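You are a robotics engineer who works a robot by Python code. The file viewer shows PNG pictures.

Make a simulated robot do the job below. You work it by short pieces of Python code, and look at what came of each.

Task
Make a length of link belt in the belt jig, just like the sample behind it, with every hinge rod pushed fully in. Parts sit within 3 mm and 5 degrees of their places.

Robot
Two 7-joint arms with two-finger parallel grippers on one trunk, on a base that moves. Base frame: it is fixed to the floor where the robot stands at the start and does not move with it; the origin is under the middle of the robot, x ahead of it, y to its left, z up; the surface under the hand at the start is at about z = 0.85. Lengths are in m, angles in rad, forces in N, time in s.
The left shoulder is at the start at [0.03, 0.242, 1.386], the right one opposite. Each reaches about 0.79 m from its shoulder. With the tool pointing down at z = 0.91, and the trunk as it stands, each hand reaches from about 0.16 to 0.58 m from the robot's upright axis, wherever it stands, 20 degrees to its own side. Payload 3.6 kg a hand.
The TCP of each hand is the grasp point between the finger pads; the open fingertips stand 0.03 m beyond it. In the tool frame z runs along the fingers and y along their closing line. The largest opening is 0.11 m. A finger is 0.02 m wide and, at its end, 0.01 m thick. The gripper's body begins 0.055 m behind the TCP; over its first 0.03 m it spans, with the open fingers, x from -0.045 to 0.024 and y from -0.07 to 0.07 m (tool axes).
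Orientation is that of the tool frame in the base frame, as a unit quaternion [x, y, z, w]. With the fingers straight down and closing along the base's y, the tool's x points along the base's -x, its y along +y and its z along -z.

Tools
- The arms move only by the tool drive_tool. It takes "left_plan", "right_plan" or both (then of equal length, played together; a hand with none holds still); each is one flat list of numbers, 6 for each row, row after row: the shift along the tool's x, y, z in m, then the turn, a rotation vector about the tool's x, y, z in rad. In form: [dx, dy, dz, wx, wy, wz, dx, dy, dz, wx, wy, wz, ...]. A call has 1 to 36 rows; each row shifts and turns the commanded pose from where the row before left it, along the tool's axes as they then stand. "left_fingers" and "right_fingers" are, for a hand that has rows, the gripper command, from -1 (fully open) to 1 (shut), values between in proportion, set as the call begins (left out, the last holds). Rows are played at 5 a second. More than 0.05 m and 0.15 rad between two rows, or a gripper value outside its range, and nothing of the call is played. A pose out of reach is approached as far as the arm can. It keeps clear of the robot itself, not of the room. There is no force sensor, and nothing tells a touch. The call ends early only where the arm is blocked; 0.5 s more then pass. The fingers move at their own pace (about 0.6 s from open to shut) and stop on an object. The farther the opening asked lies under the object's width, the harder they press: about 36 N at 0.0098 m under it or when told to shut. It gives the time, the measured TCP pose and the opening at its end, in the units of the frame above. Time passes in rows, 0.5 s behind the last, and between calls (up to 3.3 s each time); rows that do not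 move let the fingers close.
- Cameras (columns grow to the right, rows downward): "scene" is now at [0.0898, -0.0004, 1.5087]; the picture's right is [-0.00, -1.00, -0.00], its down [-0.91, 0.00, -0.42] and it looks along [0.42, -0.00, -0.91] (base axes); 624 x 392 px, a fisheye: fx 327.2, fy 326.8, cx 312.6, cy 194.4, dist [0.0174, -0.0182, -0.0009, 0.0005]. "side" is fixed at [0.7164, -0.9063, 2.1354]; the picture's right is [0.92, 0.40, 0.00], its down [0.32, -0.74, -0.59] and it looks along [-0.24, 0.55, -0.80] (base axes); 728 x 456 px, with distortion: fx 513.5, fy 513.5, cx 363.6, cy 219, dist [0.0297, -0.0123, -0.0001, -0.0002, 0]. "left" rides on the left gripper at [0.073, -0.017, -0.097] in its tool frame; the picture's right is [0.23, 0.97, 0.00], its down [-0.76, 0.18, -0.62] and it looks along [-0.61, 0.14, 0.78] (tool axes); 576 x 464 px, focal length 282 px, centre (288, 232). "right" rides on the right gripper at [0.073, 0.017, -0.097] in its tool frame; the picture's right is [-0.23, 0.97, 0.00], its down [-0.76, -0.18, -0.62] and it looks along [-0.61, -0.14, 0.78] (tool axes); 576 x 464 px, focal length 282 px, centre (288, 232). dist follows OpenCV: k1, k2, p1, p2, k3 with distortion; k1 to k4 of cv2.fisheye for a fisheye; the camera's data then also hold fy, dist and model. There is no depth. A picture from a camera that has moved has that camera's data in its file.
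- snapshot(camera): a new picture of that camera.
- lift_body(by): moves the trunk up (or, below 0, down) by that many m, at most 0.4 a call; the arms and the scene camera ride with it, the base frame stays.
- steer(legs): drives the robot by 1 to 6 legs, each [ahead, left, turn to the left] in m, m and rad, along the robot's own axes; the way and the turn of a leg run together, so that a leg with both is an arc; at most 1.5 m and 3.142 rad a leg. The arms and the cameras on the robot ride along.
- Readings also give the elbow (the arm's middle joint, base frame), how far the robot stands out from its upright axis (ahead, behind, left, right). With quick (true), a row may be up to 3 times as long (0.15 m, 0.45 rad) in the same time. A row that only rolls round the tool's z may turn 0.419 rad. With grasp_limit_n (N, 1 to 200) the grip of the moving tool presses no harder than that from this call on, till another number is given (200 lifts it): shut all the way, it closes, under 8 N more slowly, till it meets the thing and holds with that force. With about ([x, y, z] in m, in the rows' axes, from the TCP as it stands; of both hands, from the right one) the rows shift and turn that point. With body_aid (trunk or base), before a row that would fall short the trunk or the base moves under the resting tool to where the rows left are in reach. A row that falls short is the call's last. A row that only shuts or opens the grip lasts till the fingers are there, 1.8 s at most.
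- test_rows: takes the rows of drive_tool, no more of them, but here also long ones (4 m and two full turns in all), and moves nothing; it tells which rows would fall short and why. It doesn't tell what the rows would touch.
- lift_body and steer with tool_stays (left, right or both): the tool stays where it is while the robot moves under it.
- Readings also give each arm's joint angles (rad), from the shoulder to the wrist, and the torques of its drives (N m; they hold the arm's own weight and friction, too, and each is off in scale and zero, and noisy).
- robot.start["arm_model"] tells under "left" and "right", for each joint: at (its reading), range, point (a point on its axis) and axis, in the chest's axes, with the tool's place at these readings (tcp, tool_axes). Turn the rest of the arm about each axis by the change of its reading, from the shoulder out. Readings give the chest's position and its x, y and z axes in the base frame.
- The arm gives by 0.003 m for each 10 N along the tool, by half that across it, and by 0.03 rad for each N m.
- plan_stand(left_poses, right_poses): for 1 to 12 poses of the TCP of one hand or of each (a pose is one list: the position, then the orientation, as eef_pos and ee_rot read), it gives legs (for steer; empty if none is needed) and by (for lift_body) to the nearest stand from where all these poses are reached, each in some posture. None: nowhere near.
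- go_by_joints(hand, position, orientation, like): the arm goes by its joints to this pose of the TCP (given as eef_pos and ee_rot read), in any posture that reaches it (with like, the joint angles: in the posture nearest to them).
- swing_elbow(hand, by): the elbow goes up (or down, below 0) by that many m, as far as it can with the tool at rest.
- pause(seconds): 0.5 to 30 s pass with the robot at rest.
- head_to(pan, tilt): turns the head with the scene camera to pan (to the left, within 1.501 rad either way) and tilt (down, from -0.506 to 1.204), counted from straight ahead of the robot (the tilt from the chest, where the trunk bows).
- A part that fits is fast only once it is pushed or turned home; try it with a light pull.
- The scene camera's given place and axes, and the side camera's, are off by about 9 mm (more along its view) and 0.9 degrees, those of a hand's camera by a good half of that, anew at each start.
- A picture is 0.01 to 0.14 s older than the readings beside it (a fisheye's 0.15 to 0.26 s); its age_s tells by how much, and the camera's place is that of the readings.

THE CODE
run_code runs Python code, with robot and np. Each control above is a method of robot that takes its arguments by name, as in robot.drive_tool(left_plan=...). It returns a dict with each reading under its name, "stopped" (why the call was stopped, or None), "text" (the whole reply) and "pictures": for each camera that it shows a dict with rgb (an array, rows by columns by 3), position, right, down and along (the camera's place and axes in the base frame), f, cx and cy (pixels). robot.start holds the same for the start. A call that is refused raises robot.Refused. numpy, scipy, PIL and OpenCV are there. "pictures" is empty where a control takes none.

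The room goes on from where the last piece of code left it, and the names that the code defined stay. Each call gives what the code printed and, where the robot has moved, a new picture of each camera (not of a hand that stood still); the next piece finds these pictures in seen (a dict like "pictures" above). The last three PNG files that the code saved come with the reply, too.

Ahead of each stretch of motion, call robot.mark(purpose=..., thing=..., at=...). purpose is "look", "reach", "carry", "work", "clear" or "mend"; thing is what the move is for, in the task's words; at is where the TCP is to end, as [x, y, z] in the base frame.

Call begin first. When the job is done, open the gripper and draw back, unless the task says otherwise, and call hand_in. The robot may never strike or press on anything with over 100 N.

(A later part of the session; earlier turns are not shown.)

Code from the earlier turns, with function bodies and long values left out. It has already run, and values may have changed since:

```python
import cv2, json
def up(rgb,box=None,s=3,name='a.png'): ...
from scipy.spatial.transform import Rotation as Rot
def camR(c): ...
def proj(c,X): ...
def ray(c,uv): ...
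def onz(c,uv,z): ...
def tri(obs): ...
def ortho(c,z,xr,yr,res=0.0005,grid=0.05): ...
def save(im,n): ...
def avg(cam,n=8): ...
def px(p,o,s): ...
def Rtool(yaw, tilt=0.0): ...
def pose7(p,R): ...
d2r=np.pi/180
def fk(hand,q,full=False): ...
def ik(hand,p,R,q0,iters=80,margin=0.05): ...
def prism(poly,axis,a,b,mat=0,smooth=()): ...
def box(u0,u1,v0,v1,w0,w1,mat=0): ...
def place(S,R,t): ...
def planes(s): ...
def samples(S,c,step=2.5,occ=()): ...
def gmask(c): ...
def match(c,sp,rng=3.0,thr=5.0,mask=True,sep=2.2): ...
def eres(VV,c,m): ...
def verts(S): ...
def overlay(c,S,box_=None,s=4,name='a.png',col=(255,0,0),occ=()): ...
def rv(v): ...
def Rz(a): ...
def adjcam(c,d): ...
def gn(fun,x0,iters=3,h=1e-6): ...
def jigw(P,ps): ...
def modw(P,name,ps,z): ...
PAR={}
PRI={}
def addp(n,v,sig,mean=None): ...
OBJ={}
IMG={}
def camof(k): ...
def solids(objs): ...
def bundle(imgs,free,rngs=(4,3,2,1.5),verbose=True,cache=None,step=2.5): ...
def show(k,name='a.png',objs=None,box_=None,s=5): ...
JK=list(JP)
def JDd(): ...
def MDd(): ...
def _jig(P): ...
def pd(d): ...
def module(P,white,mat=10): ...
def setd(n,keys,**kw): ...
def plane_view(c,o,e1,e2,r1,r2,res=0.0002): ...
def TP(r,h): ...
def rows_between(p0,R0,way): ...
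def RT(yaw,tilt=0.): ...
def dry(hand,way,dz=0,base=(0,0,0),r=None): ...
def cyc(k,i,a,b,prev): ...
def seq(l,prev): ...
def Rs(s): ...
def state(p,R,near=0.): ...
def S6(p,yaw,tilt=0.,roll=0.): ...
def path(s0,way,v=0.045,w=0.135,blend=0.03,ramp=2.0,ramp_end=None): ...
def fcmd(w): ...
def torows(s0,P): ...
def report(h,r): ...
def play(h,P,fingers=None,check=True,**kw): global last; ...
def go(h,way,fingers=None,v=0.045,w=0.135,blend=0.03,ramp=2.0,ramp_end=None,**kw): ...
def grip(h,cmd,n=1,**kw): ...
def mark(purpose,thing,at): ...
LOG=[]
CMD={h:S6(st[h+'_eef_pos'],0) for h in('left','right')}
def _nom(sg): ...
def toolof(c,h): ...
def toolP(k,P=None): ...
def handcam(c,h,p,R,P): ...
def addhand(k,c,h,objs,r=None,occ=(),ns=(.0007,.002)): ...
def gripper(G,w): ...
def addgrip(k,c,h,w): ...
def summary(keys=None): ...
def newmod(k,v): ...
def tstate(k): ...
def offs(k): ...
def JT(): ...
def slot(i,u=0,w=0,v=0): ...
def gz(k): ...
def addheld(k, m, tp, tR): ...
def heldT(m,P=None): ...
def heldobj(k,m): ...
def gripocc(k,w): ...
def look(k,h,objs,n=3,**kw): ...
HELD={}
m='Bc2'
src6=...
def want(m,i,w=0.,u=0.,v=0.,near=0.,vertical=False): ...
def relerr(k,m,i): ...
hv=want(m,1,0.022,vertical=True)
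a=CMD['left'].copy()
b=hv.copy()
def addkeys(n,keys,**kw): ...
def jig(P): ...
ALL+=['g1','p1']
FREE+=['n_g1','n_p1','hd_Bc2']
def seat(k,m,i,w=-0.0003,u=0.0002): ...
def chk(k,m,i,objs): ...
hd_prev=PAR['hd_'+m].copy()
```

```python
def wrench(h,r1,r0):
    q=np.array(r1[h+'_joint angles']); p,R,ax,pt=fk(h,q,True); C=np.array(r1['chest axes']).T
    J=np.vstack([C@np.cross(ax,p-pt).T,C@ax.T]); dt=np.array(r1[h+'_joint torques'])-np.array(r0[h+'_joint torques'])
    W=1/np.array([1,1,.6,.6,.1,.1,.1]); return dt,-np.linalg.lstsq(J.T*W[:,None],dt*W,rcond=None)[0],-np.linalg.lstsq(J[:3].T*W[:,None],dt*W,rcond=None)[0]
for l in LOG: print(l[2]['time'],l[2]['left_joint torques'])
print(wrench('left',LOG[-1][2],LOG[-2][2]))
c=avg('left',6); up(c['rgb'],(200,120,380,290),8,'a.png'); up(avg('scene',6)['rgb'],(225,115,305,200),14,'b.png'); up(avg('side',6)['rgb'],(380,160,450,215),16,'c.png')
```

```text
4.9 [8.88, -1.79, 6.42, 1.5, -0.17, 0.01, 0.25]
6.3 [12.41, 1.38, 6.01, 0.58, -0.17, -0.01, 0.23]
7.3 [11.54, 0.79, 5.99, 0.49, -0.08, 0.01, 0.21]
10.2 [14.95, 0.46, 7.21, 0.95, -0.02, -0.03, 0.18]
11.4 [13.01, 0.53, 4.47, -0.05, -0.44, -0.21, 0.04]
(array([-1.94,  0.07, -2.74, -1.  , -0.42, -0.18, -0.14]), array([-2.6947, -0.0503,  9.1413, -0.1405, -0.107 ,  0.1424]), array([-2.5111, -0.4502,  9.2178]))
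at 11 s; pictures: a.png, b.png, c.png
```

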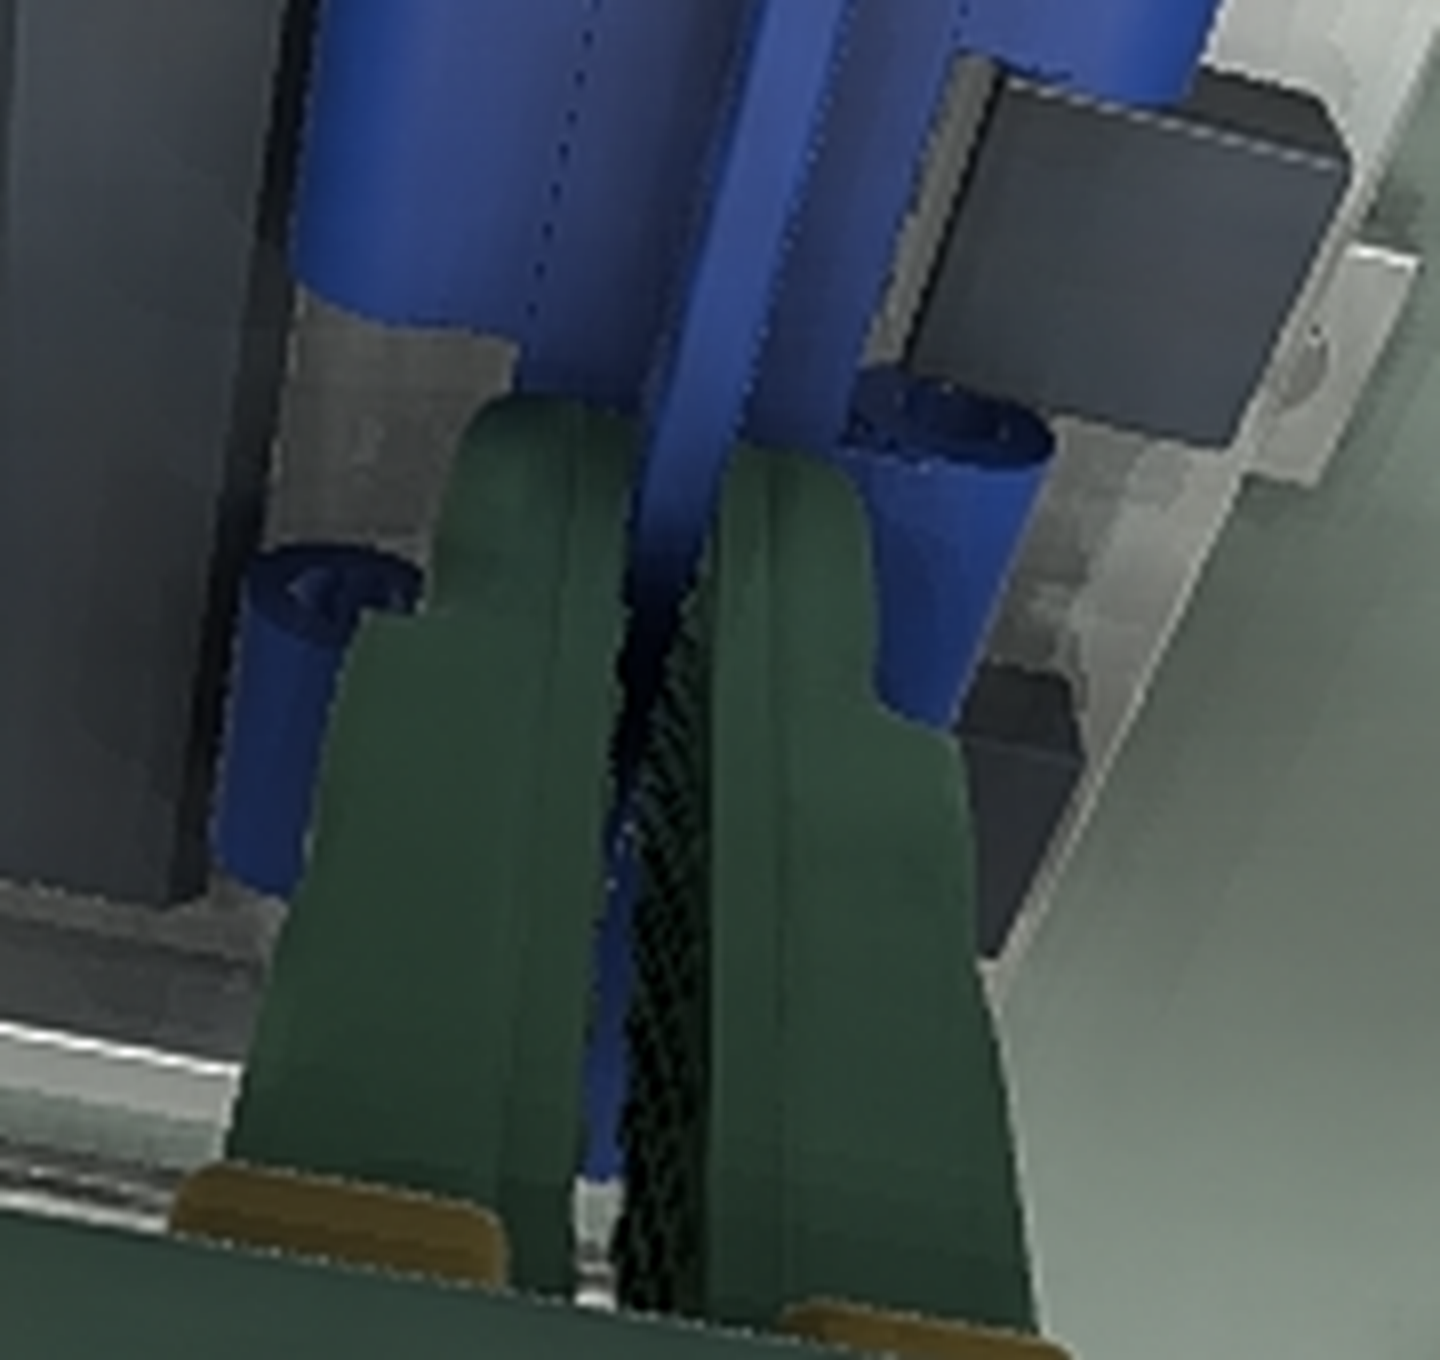

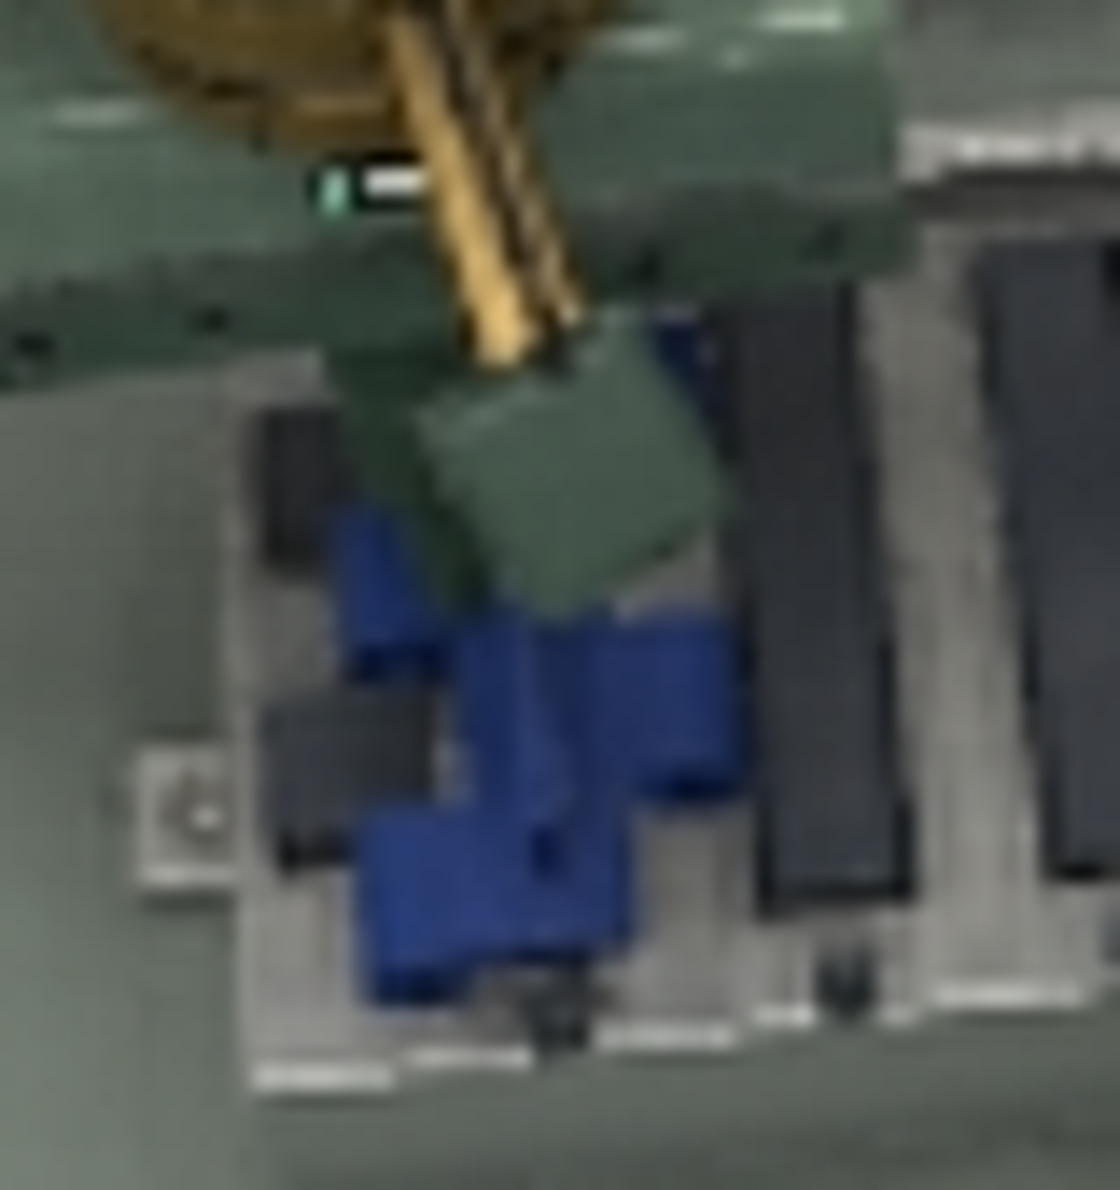

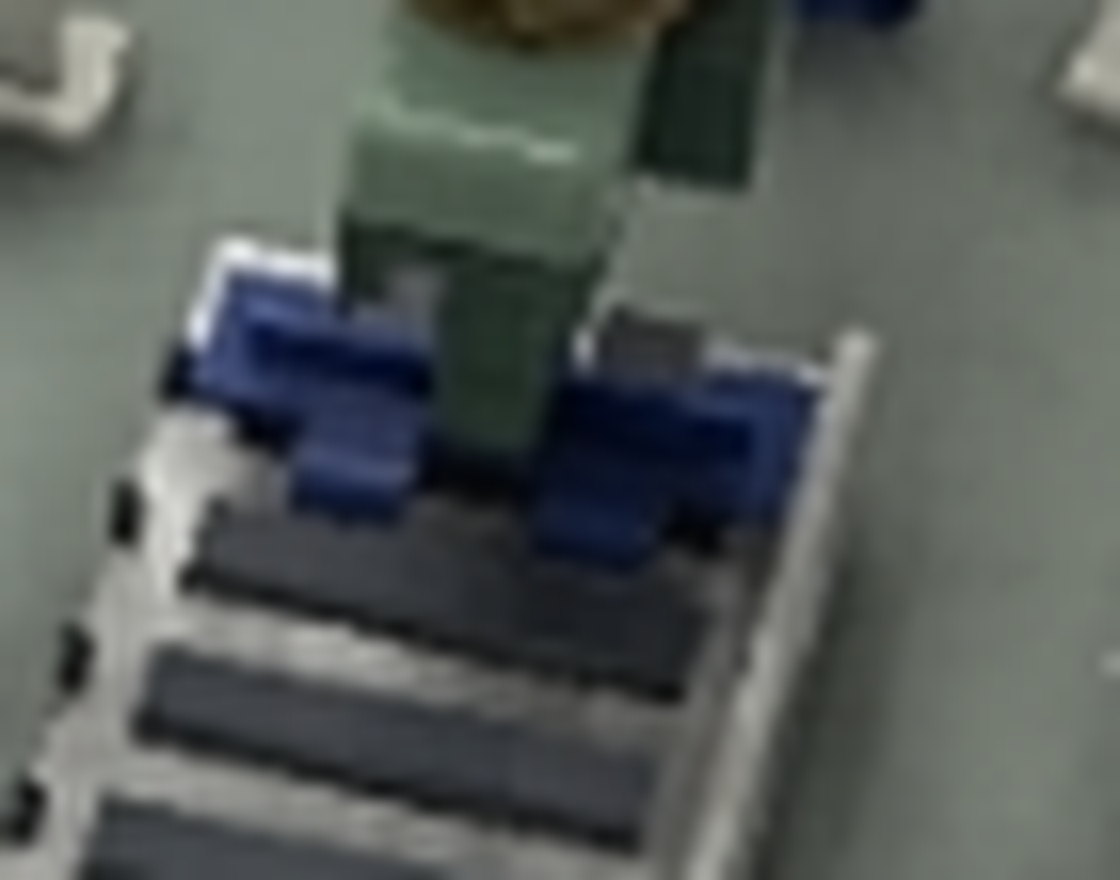

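```python
def enh(rgb,box_,s,name,lo=None,hi=None):
    a=rgb[box_[1]:box_[3],box_[0]:box_[2]].astype(float); lo=np.percentile(a,1) if lo is None else lo; hi=np.percentile(a,99) if hi is None else hi
    a=np.clip((a-lo)/(hi-lo),0,1)**0.7*255; im=cv2.resize(a,None,fx=s,fy=s,interpolation=cv2.INTER_CUBIC)
    if name: save(im,name)
    return im
enh(c['rgb'],(0,150,250,290),6,'a.png',30,200); enh(c['rgb'],(100,0,260,50),9,'b.png',20,160)
enh(avg('right',6)['rgb'],(380,60,576,230),7,'c.png');
```

```text
at 11 s; pictures: a.png, b.png, c.png
```

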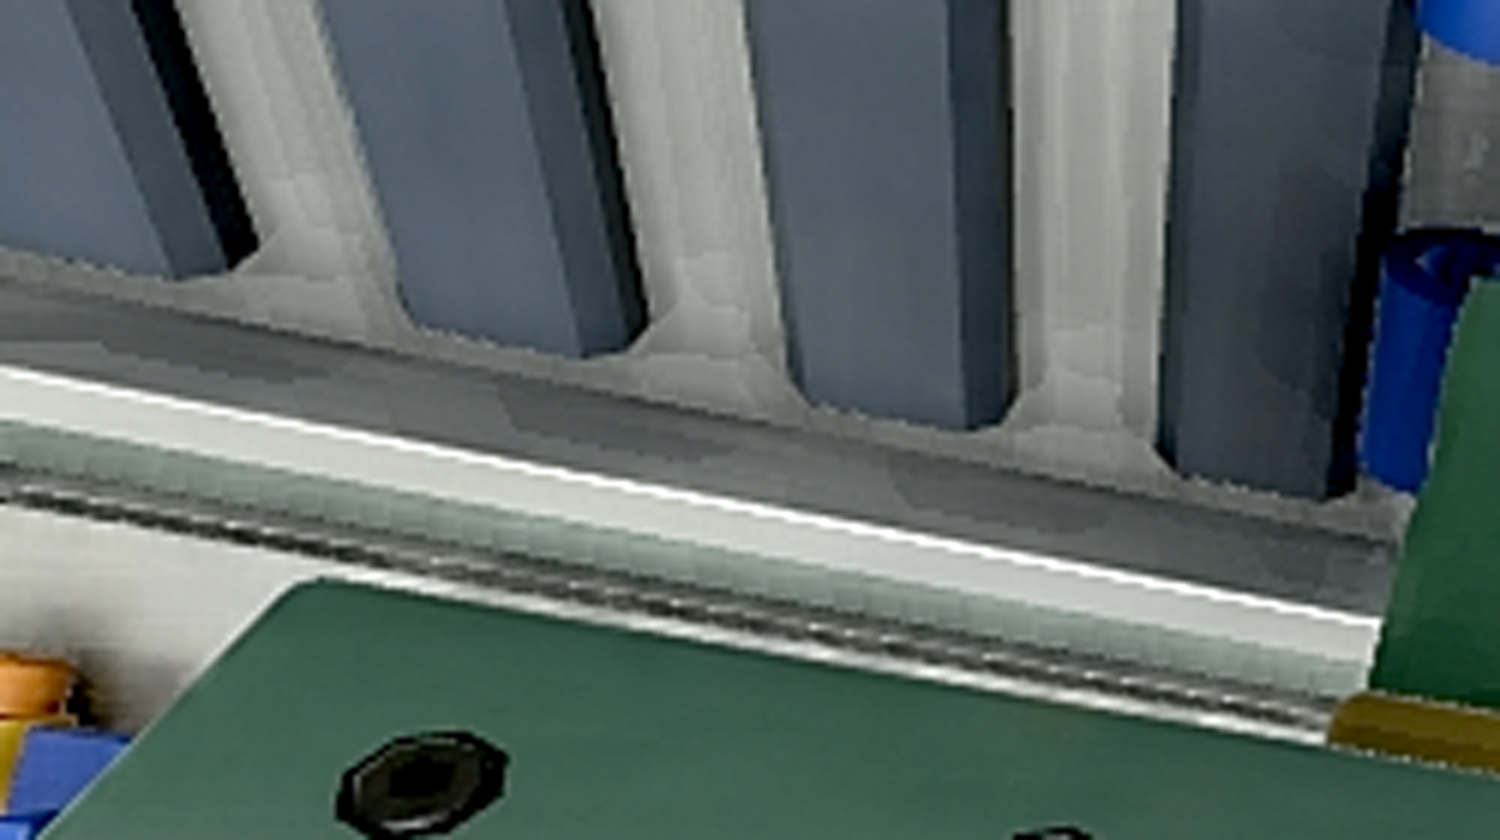

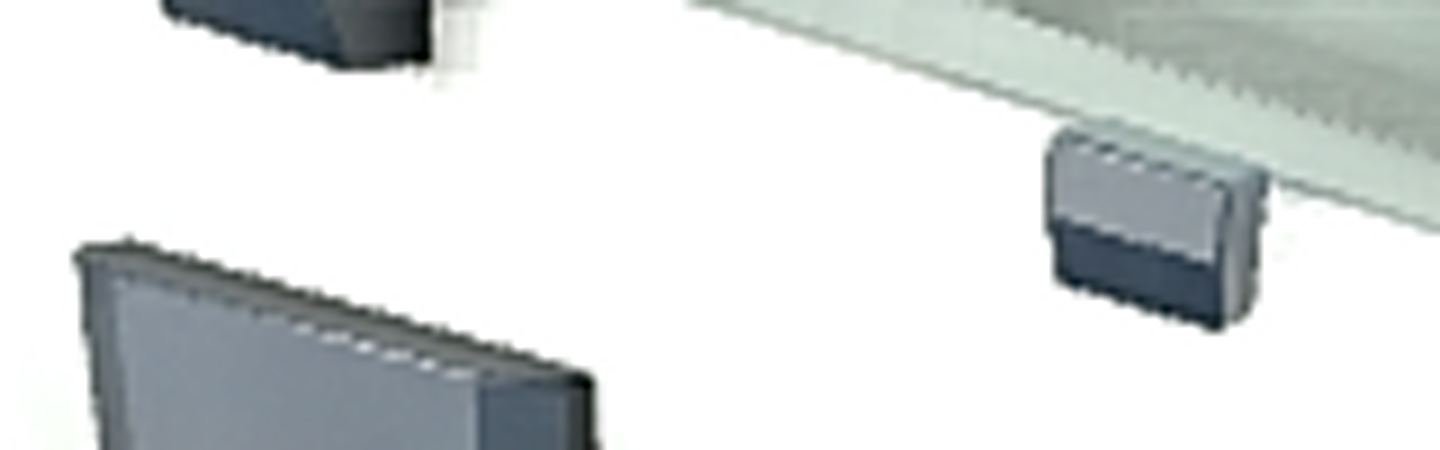

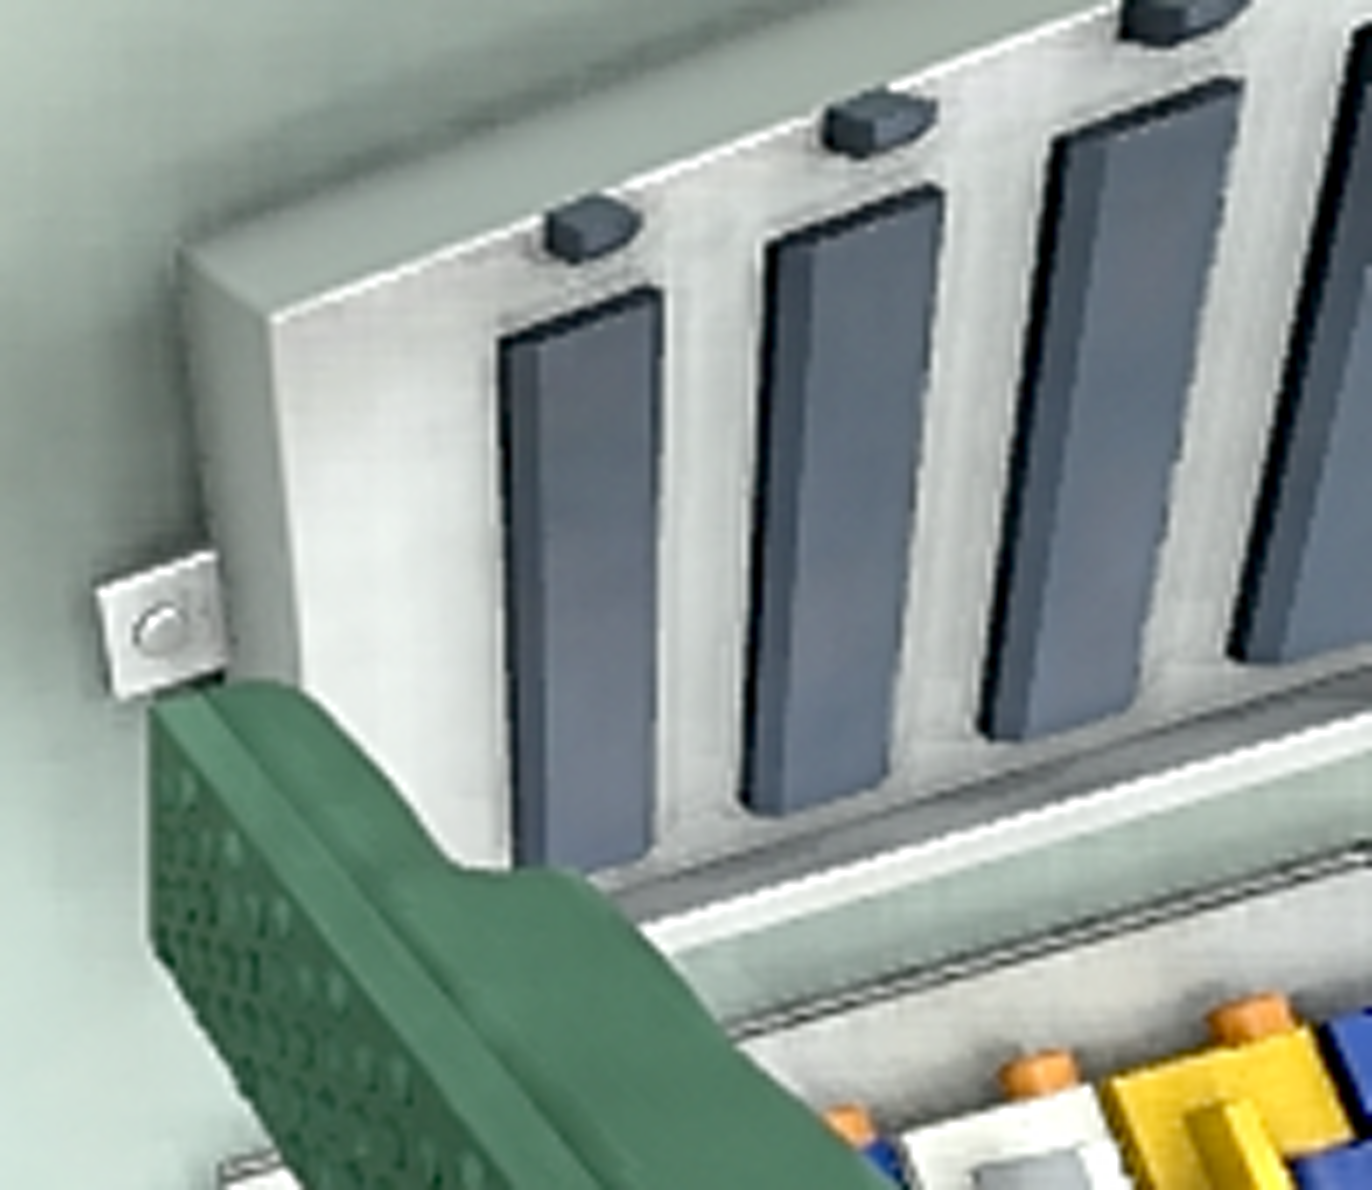

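```python
def jv(u=0,v=0,w=0): return np.r_[JT()[1]@np.array([u,v,w]),0,0,0]
mark('mend','first blue belt module',CMD['left']+jv(-.001))
go('left',[CMD['left']+jv(-0.001,0.0003,0.005)],v=0.005,ramp=1)
chk('q1b',m,1,['jig']); print(wrench('left',LOG[-1][2],LOG[3][2]))
```

```text
t=12.5 left at [ 0.4302  0.1022  0.9451  0.1361 -0.0015  0.0081] err mm [0.2 0.6 0.5] mrad [ 4.5 -4.7  1.9] w 0.004 stopped None q [1.543, 0.414, -2.0, 1.676, -2.089, 1.328, -2.065]
{'q1b': (2588, 0.2)}
held [ -1.5689  -0.0732  47.1533   3.8294 -12.6758  -0.7627] offs [ 0.0657  0.6788 -0.3348  5.7077 -3.4431  0.7819] 
rel (array([-0.6176,  0.2853,  5.2878]), array([  3.1797, -12.438 ,   8.2363]))
(array([ 0.59, -0.25, -0.1 ,  0.44, -0.06,  0.04,  0.01]), array([ 1.9297, -0.4383, -1.2643, -0.0122,  0.4194, -0.0048]), array([-0.0791, -0.3115, -0.6485]))
at 13 s; pictures: scene, side
```

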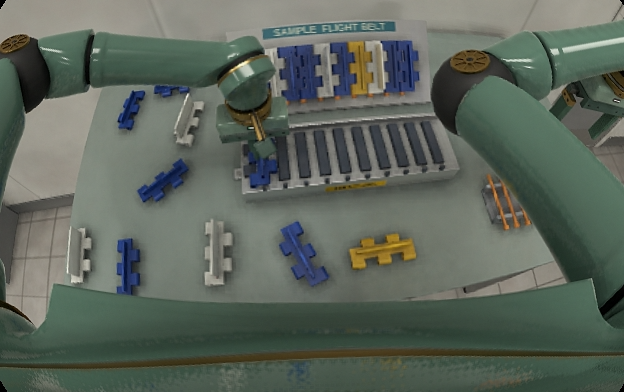

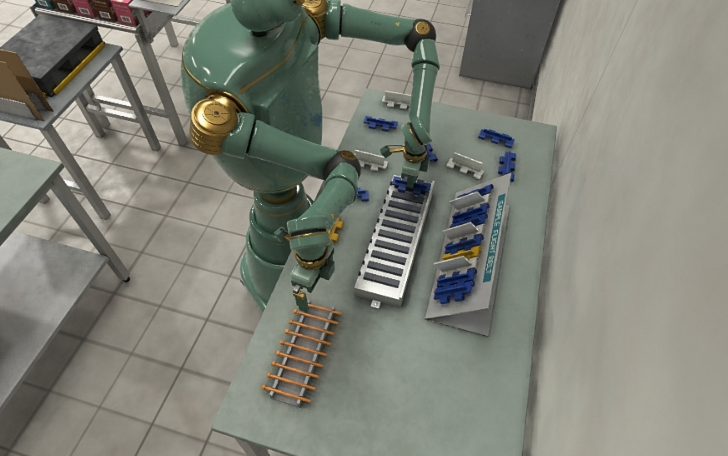

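```python
o=offs('q1b'); t=want(m,1,0.0,-0.0005,near=0)-o; print((t-CMD['left'])*1000)
mark('carry','first blue belt module',t)
go('left',[t+[0,0,.004,0,0,0],t],v=0.003,blend=0.001,ramp=1)
chk('q1c',m,1,['jig']); print(wrench('left',LOG[-1][2],LOG[3][2]))
show('q1c','a.png',box_=(170,20,420,280),s=5);
```

```text
[  0.7129  -0.033   -5.2715  -8.3035 -12.4487  -3.1379]
t=13.3 left at [ 0.4306  0.1027  0.9397  0.128  -0.0096  0.0066] err mm [-0.1  1.1  0.3] mrad [ 4.8 -0.4  3.6] w 0.004 stopped None q [1.534, 0.408, -2.002, 1.656, -2.077, 1.323, -2.089]
{'q1c': (2619, 0.21)}
held [ -1.613   -0.0206  47.32     3.0352 -12.834   -0.1318] offs [-0.0361  0.7107  1.2076  4.5546 -0.9937  3.6464] 
rel (array([-0.4384,  0.2322,  1.3786]), array([ 3.6519, -2.61  , -1.8014]))
(array([-1.45, -0.94, -0.89,  0.31, -0.05, -0.04, -0.01]), array([ 0.6163,  2.1156,  3.8188, -0.4   ,  0.1643,  0.0163]), array([-0.0989,  0.3618,  3.6016]))
at 13 s; pictures: scene, left, side, a.png
```

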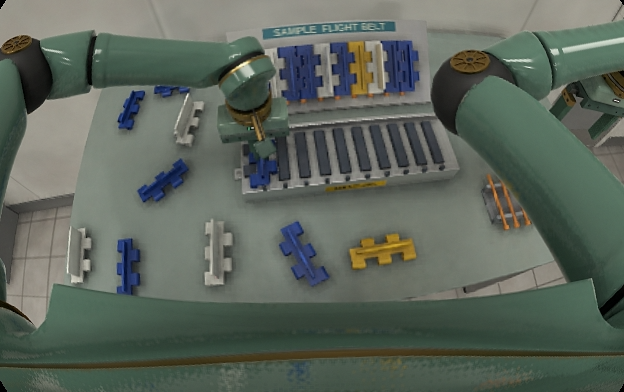

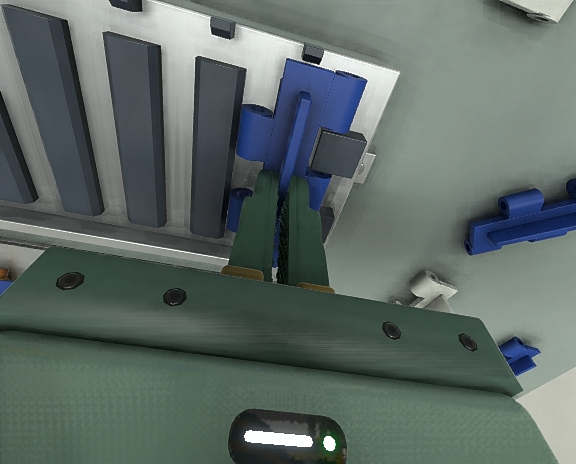

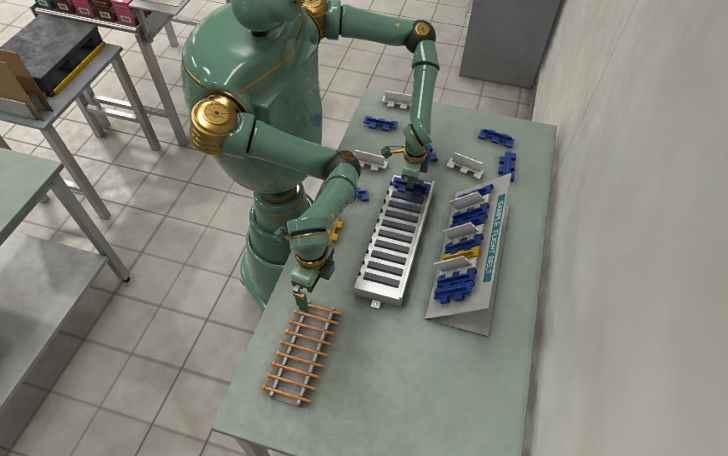

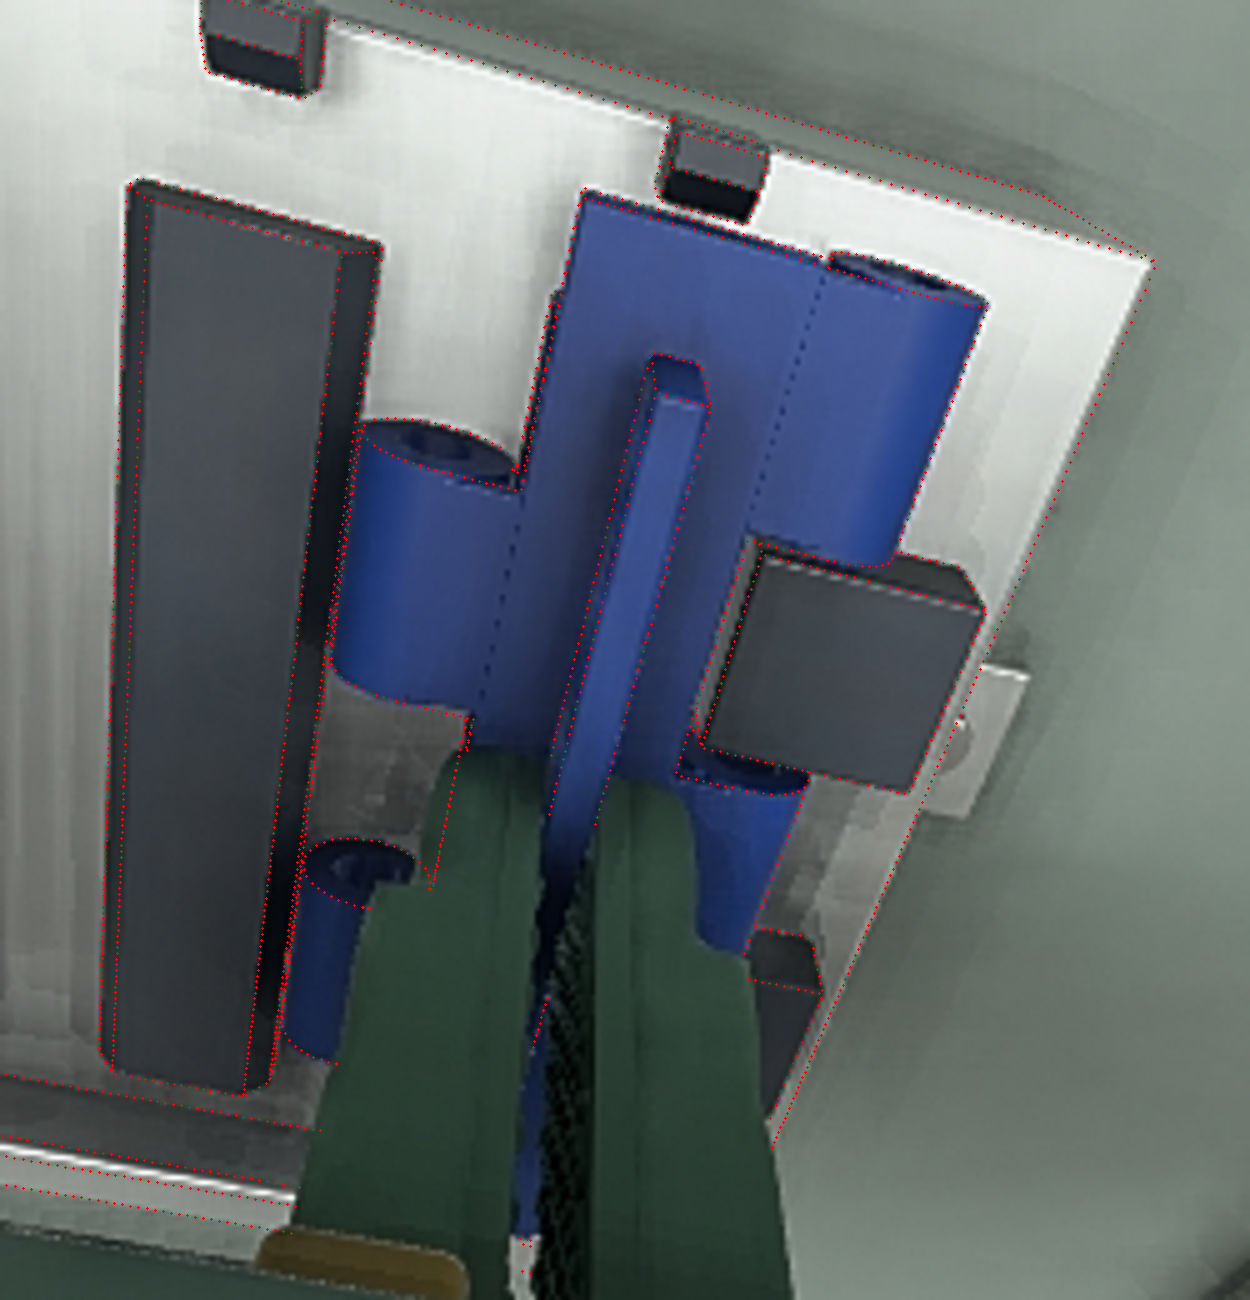

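```python
src7=r'''
def addplaced(i,white,w=0.0005):
    k='P%d'%i; addp(k,[0,0,w,0,0,0],[.002,.002,.003,.02,.02,.02])
    def f(P):
        d=P[k]; j=P['jig']; Rj=Rz(j[3]); return place(module(MDd(),white,40+i),Rj@rv(d[3:]),j[:3]+Rj@(d[:3]+[0,(5.5-i)*JDd()['p'],0]))
    OBJ[k]=(f,[k,'jig','MD','JD']); return k
'''
exec(src7)
mark('clear','first blue belt module',CMD['left']+jv(w=.05))
grip('left',fcmd(0.022))
addplaced(1,False); look('e1','left',['jig','P1']); bundle(['e1'],['n_e1','P1'],(4,3,2,1.5)); print(PAR['P1']*1000,offs('e1')*1000)
show('e1','a.png',box_=(170,20,420,280),s=5);
```

```text
t=13.9 left at [ 0.4312  0.1028  0.9401  0.128  -0.0116  0.0068] err mm [0.5 1.2 0.7] mrad [ 4.7 -2.4  3.7] w 0.0214 stopped None q [1.532, 0.408, -2.0, 1.653, -2.073, 1.323, -2.093]
{'e1': (2612, 0.21)}
[ -0.54    -0.6092   1.2805 -10.1516   5.3394  -2.809 ] [ 0.3109  1.0763  0.4886  5.2953 -2.7288  3.7311]
at 14 s; pictures: scene, left, side, a.png
```

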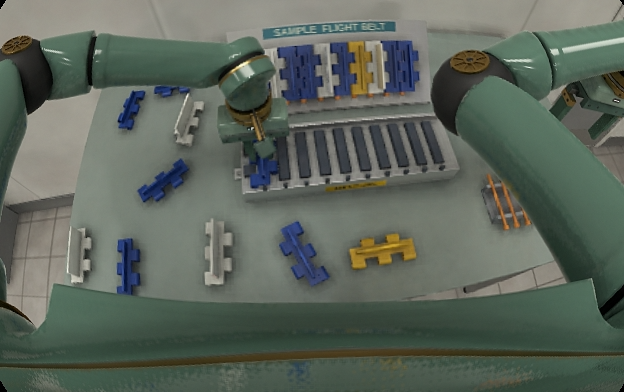

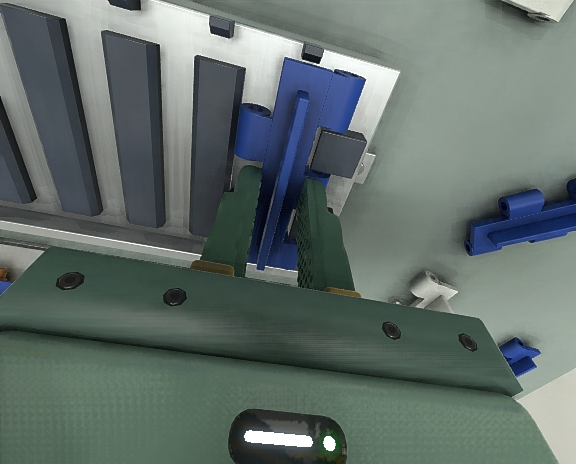

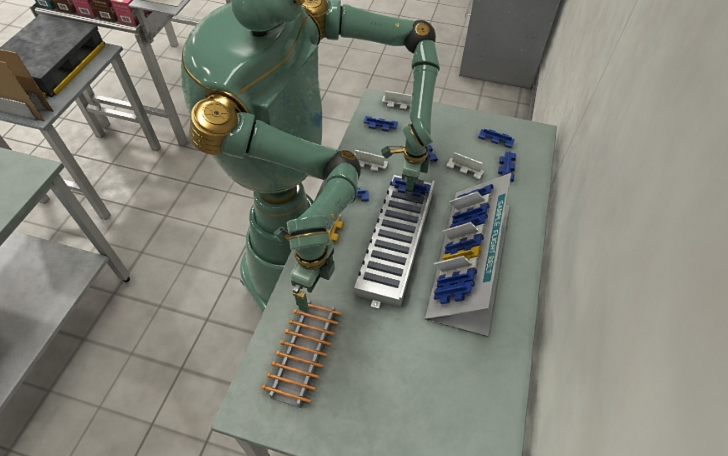

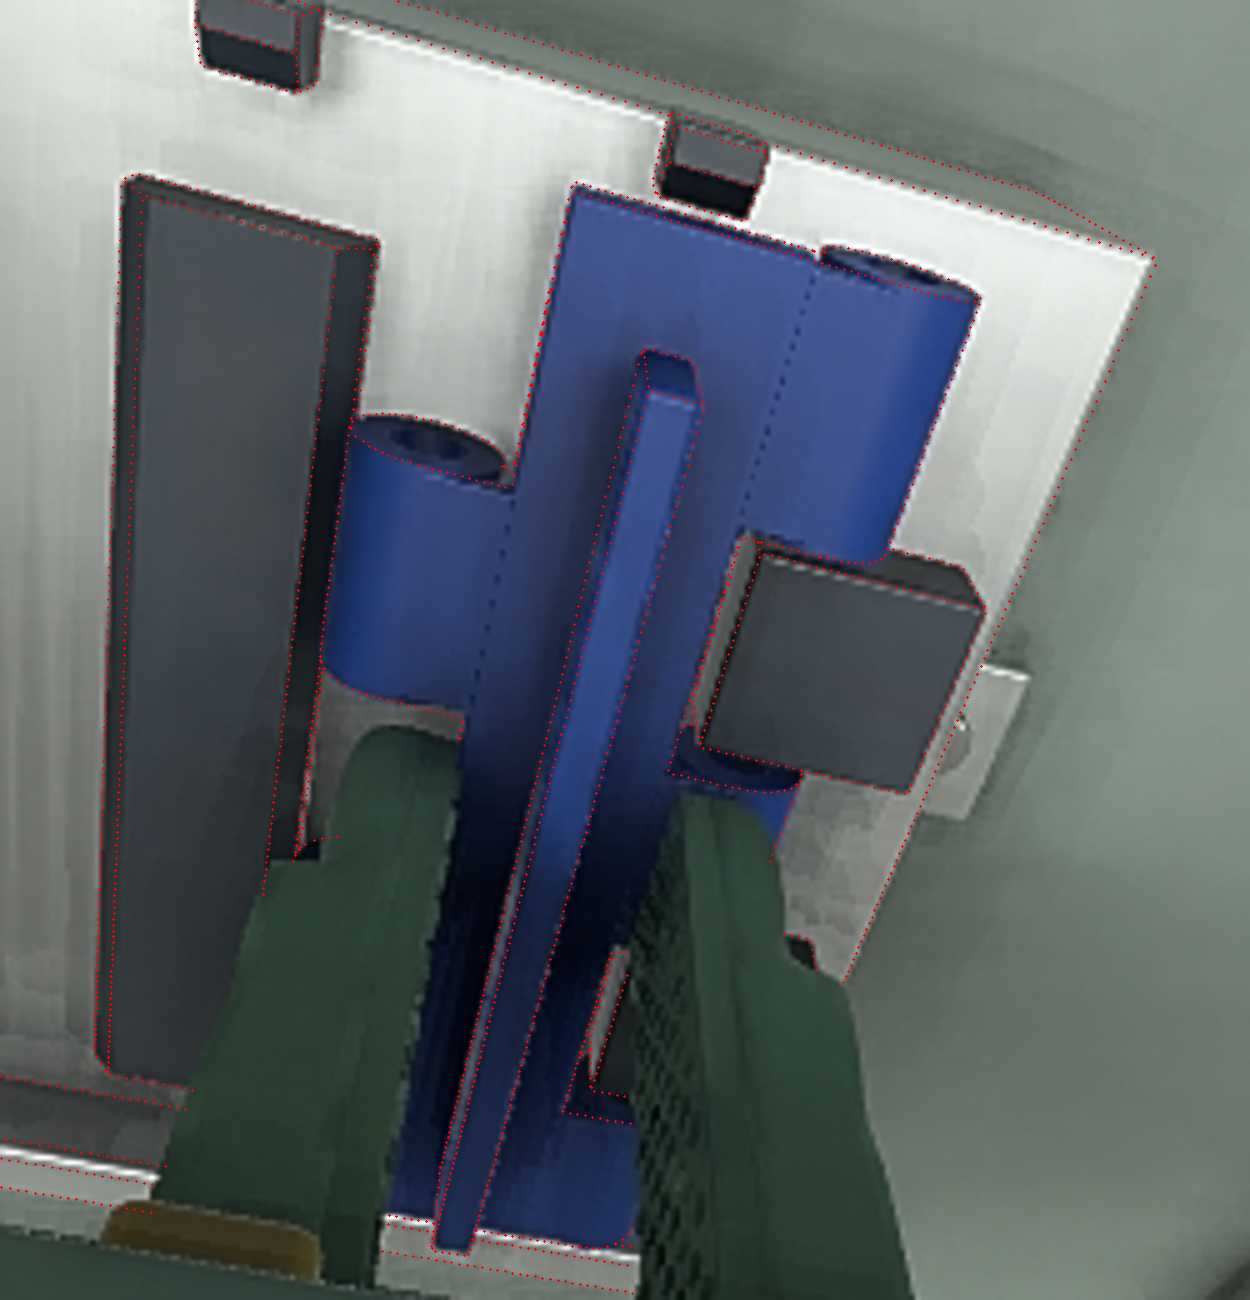

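```python
ALL+=['e1','q1c']; FREE+=['n_e1','P1','n_q1c']
addp('hd_Bc2b',PAR['hd_Bc2'],PRI['hd_Bc2'][1]); HELD['Bc2b']=HELD['Bc2']; heldobj('q1c','Bc2b'); FREE.append('hd_Bc2b'); PAR['hd_Bc2'][:]=hd_prev
sd=bundle(ALL,FREE,(2,2,1.5)); summary(['jig','tz','m_left','P1','W2'])
def reach(mn,yaw,thing,zc=0.99,back=0.0):
    x,y,a=PAR[mn]; a=a+np.pi*np.round((yaw*d2r-a)/np.pi); hv=S6((x,y,PAR['tz'][0]+gz(mn)+(0.037 if mn[0]=='W' else 0.03)),a)
    u=CMD['left'].copy(); u[2]=zc; u[4:]=0; b=hv.copy(); b[2]=max(hv[2]+0.03,zc-0.02)
    mark('reach',thing,hv); return go('left',[u,b,hv],blend=[0.02,0.04])
def hover(mn,objs=(),rngs=(10,7,4,2,1.5)):
    k='h_'+mn; look(k,'left',[mn]+list(objs)); old=PAR[mn].copy()
    bundle([k],[mn],rngs); print('moved mm',(PAR[mn]-old)*1000,'offs',offs(k)*1000); show(k,'a.png',box_=(130,0,450,300),s=3); return k
reach('W2',10,'first white belt module'); hover('W2')
```

```text
{'s_left': (3244, 0.21), 's_right': (1445, 0.19), 's_side': (1616, 0.21), 's_scene': (2689, 0.32), 's1_scene': (3024, 0.31), 'h_Bc': (1185, 0.17), 'r1': (1155, 0.19), 'g_l0': (611, 0.24), 'g_r0': (650, 0.22), 'g_l1': (598, 0.39), 'g1': (781, 0.23), 'p1': (2536, 0.13), 'e1': (2660, 0.14), 'q1c': (2678, 0.14)}
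{'p': 38.2, 'bl': 49.9, 'bw': 11.1, 'bh': 4.6, 'u0': -65.5, 'u1': 68.2, 'v0': -214.9, 'v1': 215.0, 'th': 42.0, 'pu0': -65.6, 'pu1': -60.3, 'pw': 3.9, 'ph': 12.4, 'fu': 60.9, 'fh': 13.1, 'ku': 24.1, 'kl': 10.5, 'kv0': 184.8, 'kv1': 208.7, 'kh': 11.9, 'bw2': 8.2, 'bh2': 8.1, 'fu2': 62.1, 'fh2': 13.4, 'pu2': -63.3, 'ph1': 9.2}
{'L': 59.3, 'dw': 10.8, 'dt': 5.6, 'R': 7.4, 'hp': 19.0, 'k0': 11.5, 'k1': 12.5, 'k2': 35.4, 'k3': 36.3, 'rl': 49.6, 'rw': 2.3, 'rh': 14.2, 'fl': 49.6, 'fw': 2.3, 'fh': 39.6}
jig [454.6 -67.9 892.3 130. ]
tz [848.2]
m_left [  2.    5.   -2.3   7.  -12.4 -13. ]
P1 [-0.5 -0.7  1.1 -8.5  2.4 -2.6]
W2 [233.7 500.1 179.9]
t=17.2 left at [ 0.2322  0.5016  0.9449  0.1822 -0.002   0.0002] err mm [-1.5  1.5 -0.1] mrad [ 2.3 -2.   0.2] w 0.0219 stopped None q [1.567, 1.796, -2.129, 2.039, -2.197, 1.196, -2.965]
{'h_W2': (528, 0.19)}
moved mm [ 0.6059  0.365  -0.1199] offs [-0.8314  1.5713  0.5304  2.6279 -0.9226 -1.0887]
at 17 s; pictures: scene, left, side, a.png
```

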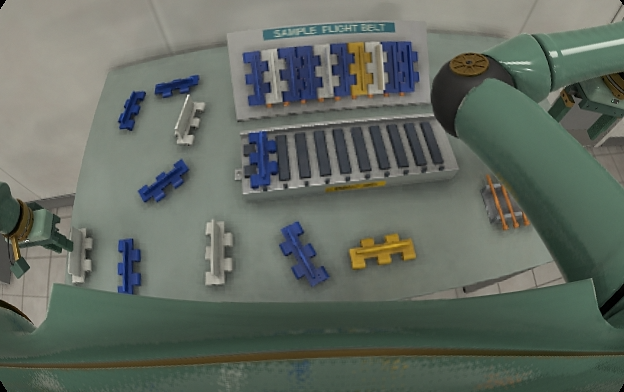

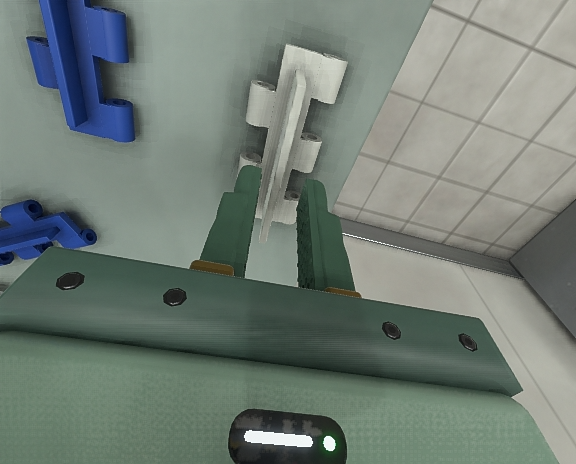

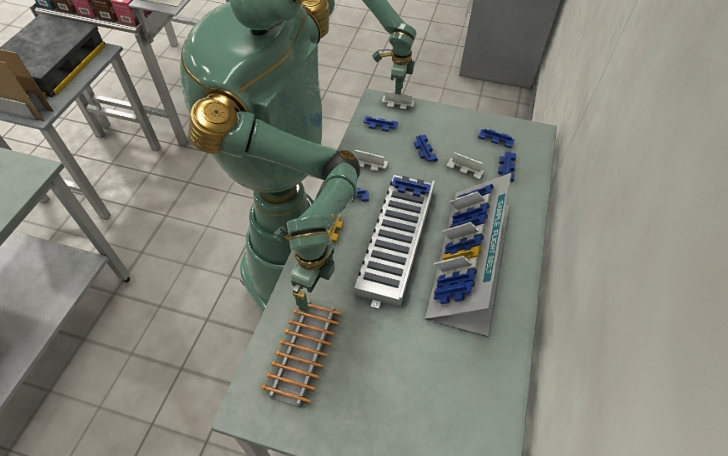

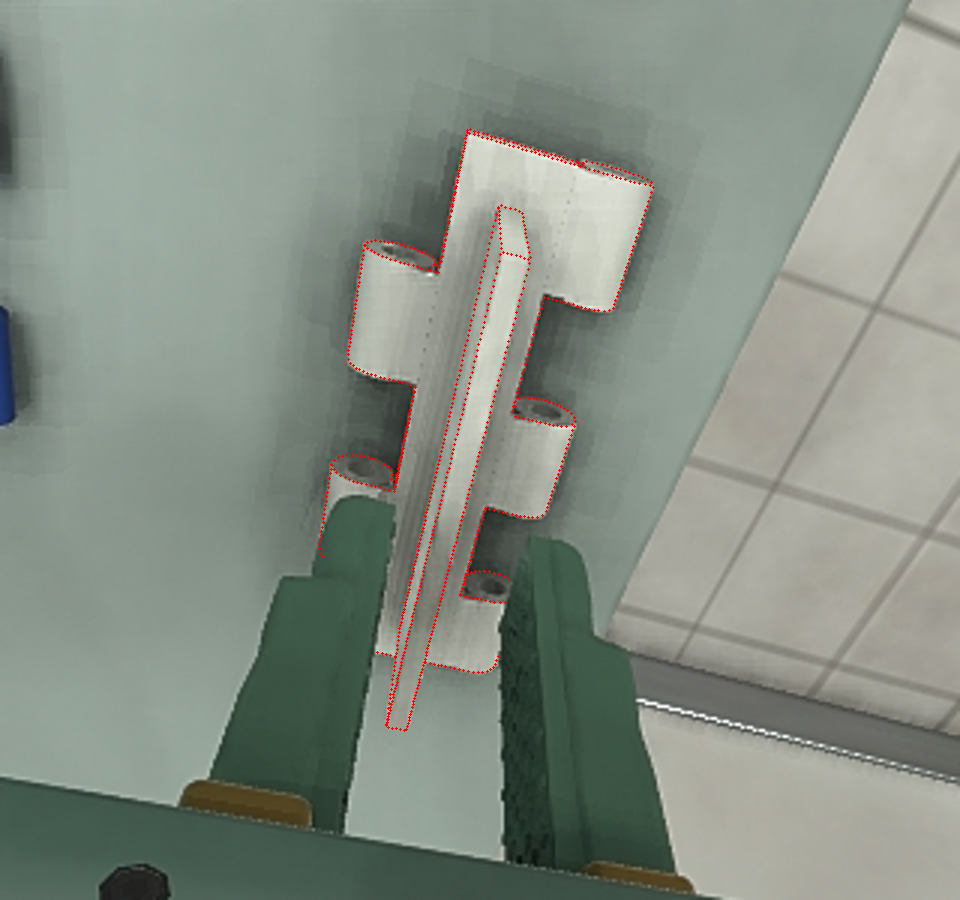

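```python
def pick(mn,thing):
    k='h_'+mn; x,y,a=PAR[mn]; a=a+np.pi*np.round((CMD['left'][3]-a)/np.pi); g=S6((x,y,PAR['tz'][0]+gz(mn)),a); o=offs(k); g[:3]-=o[:3]*0.8
    mark('reach',thing,g); mid=g.copy(); mid[2]=(CMD['left'][2]*0.75+g[2]*0.25)
    go('left',[mid,g],v=0.02,blend=0.004,ramp=1,ramp_end=1.5)
    r=grip('left',1.0)
    assert 0.002<r['left_width']<0.006, r['left_width']
    addheld(k,mn,g[:3]+o[:3]*0.8,Rs(g))
def carry(mn,i,thing,flip=False,zb=0.937,via=None):
    hv=want(mn,i,0.0215,u=-0.0004,near=(np.pi if flip else 0.1),vertical=True)
    mark('carry',thing,want(mn,i,0.001))
    a=CMD['left'].copy(); a[2]=zb+gz(mn); b=hv.copy(); b[2]=zb+gz(mn)
    way=[a]+([] if via is None else [v for v in via(a,b)])+[b,hv]
    go('left',way,blend=[0.04]*(len(way)-2)+[0.012])
    chk('p%d'%i,mn,i,['jig']+['P%d'%j for j in range(max(1,i-3),i)]); show('p%d'%i,'a.png',box_=(130,0,470,300),s=4)
m='W2'; pick(m,'first white belt module'); carry(m,2,'first white belt module')
```

```text
t=18.5 left at [ 0.2352  0.4989  0.9088  0.1822 -0.002   0.0002] err mm [ 0.3 -0.3  1.2] mrad [ 2.4 -2.   0.2] w 0.0219 stopped None q [1.445, 1.684, -2.159, 1.957, -2.168, 1.0, -2.836]
t=19.0 left at [ 0.2349  0.4993  0.9086  0.1822 -0.002   0.0002] err mm [-0.   0.1  1. ] mrad [ 2.4 -2.   0.2] w 0.0044 stopped None q [1.443, 1.684, -2.159, 1.957, -2.166, 1.0, -2.836]
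t=22.5 left at [0.4373 0.0664 0.9727 0.1301 0.0021 0.0019] err mm [ 0.4  1.8 -0.9] mrad [0.1 2.1 1.9] w 0.0044 stopped None q [1.438, 0.367, -1.761, 1.634, -2.244, 1.58, -2.166]
{'p2': (3121, 0.15)}
held [ 0.2971 -0.0427 58.3391  0.1434 -1.0767  0.2878] offs [ 0.0937  0.3629 -0.1945  2.0845  1.2806 -0.0023] 
rel (array([-0.4823,  0.3043, 22.7569]), array([-0.1431, -2.3574,  1.7966]))
at 22 s; pictures: scene, left, side, a.png
```

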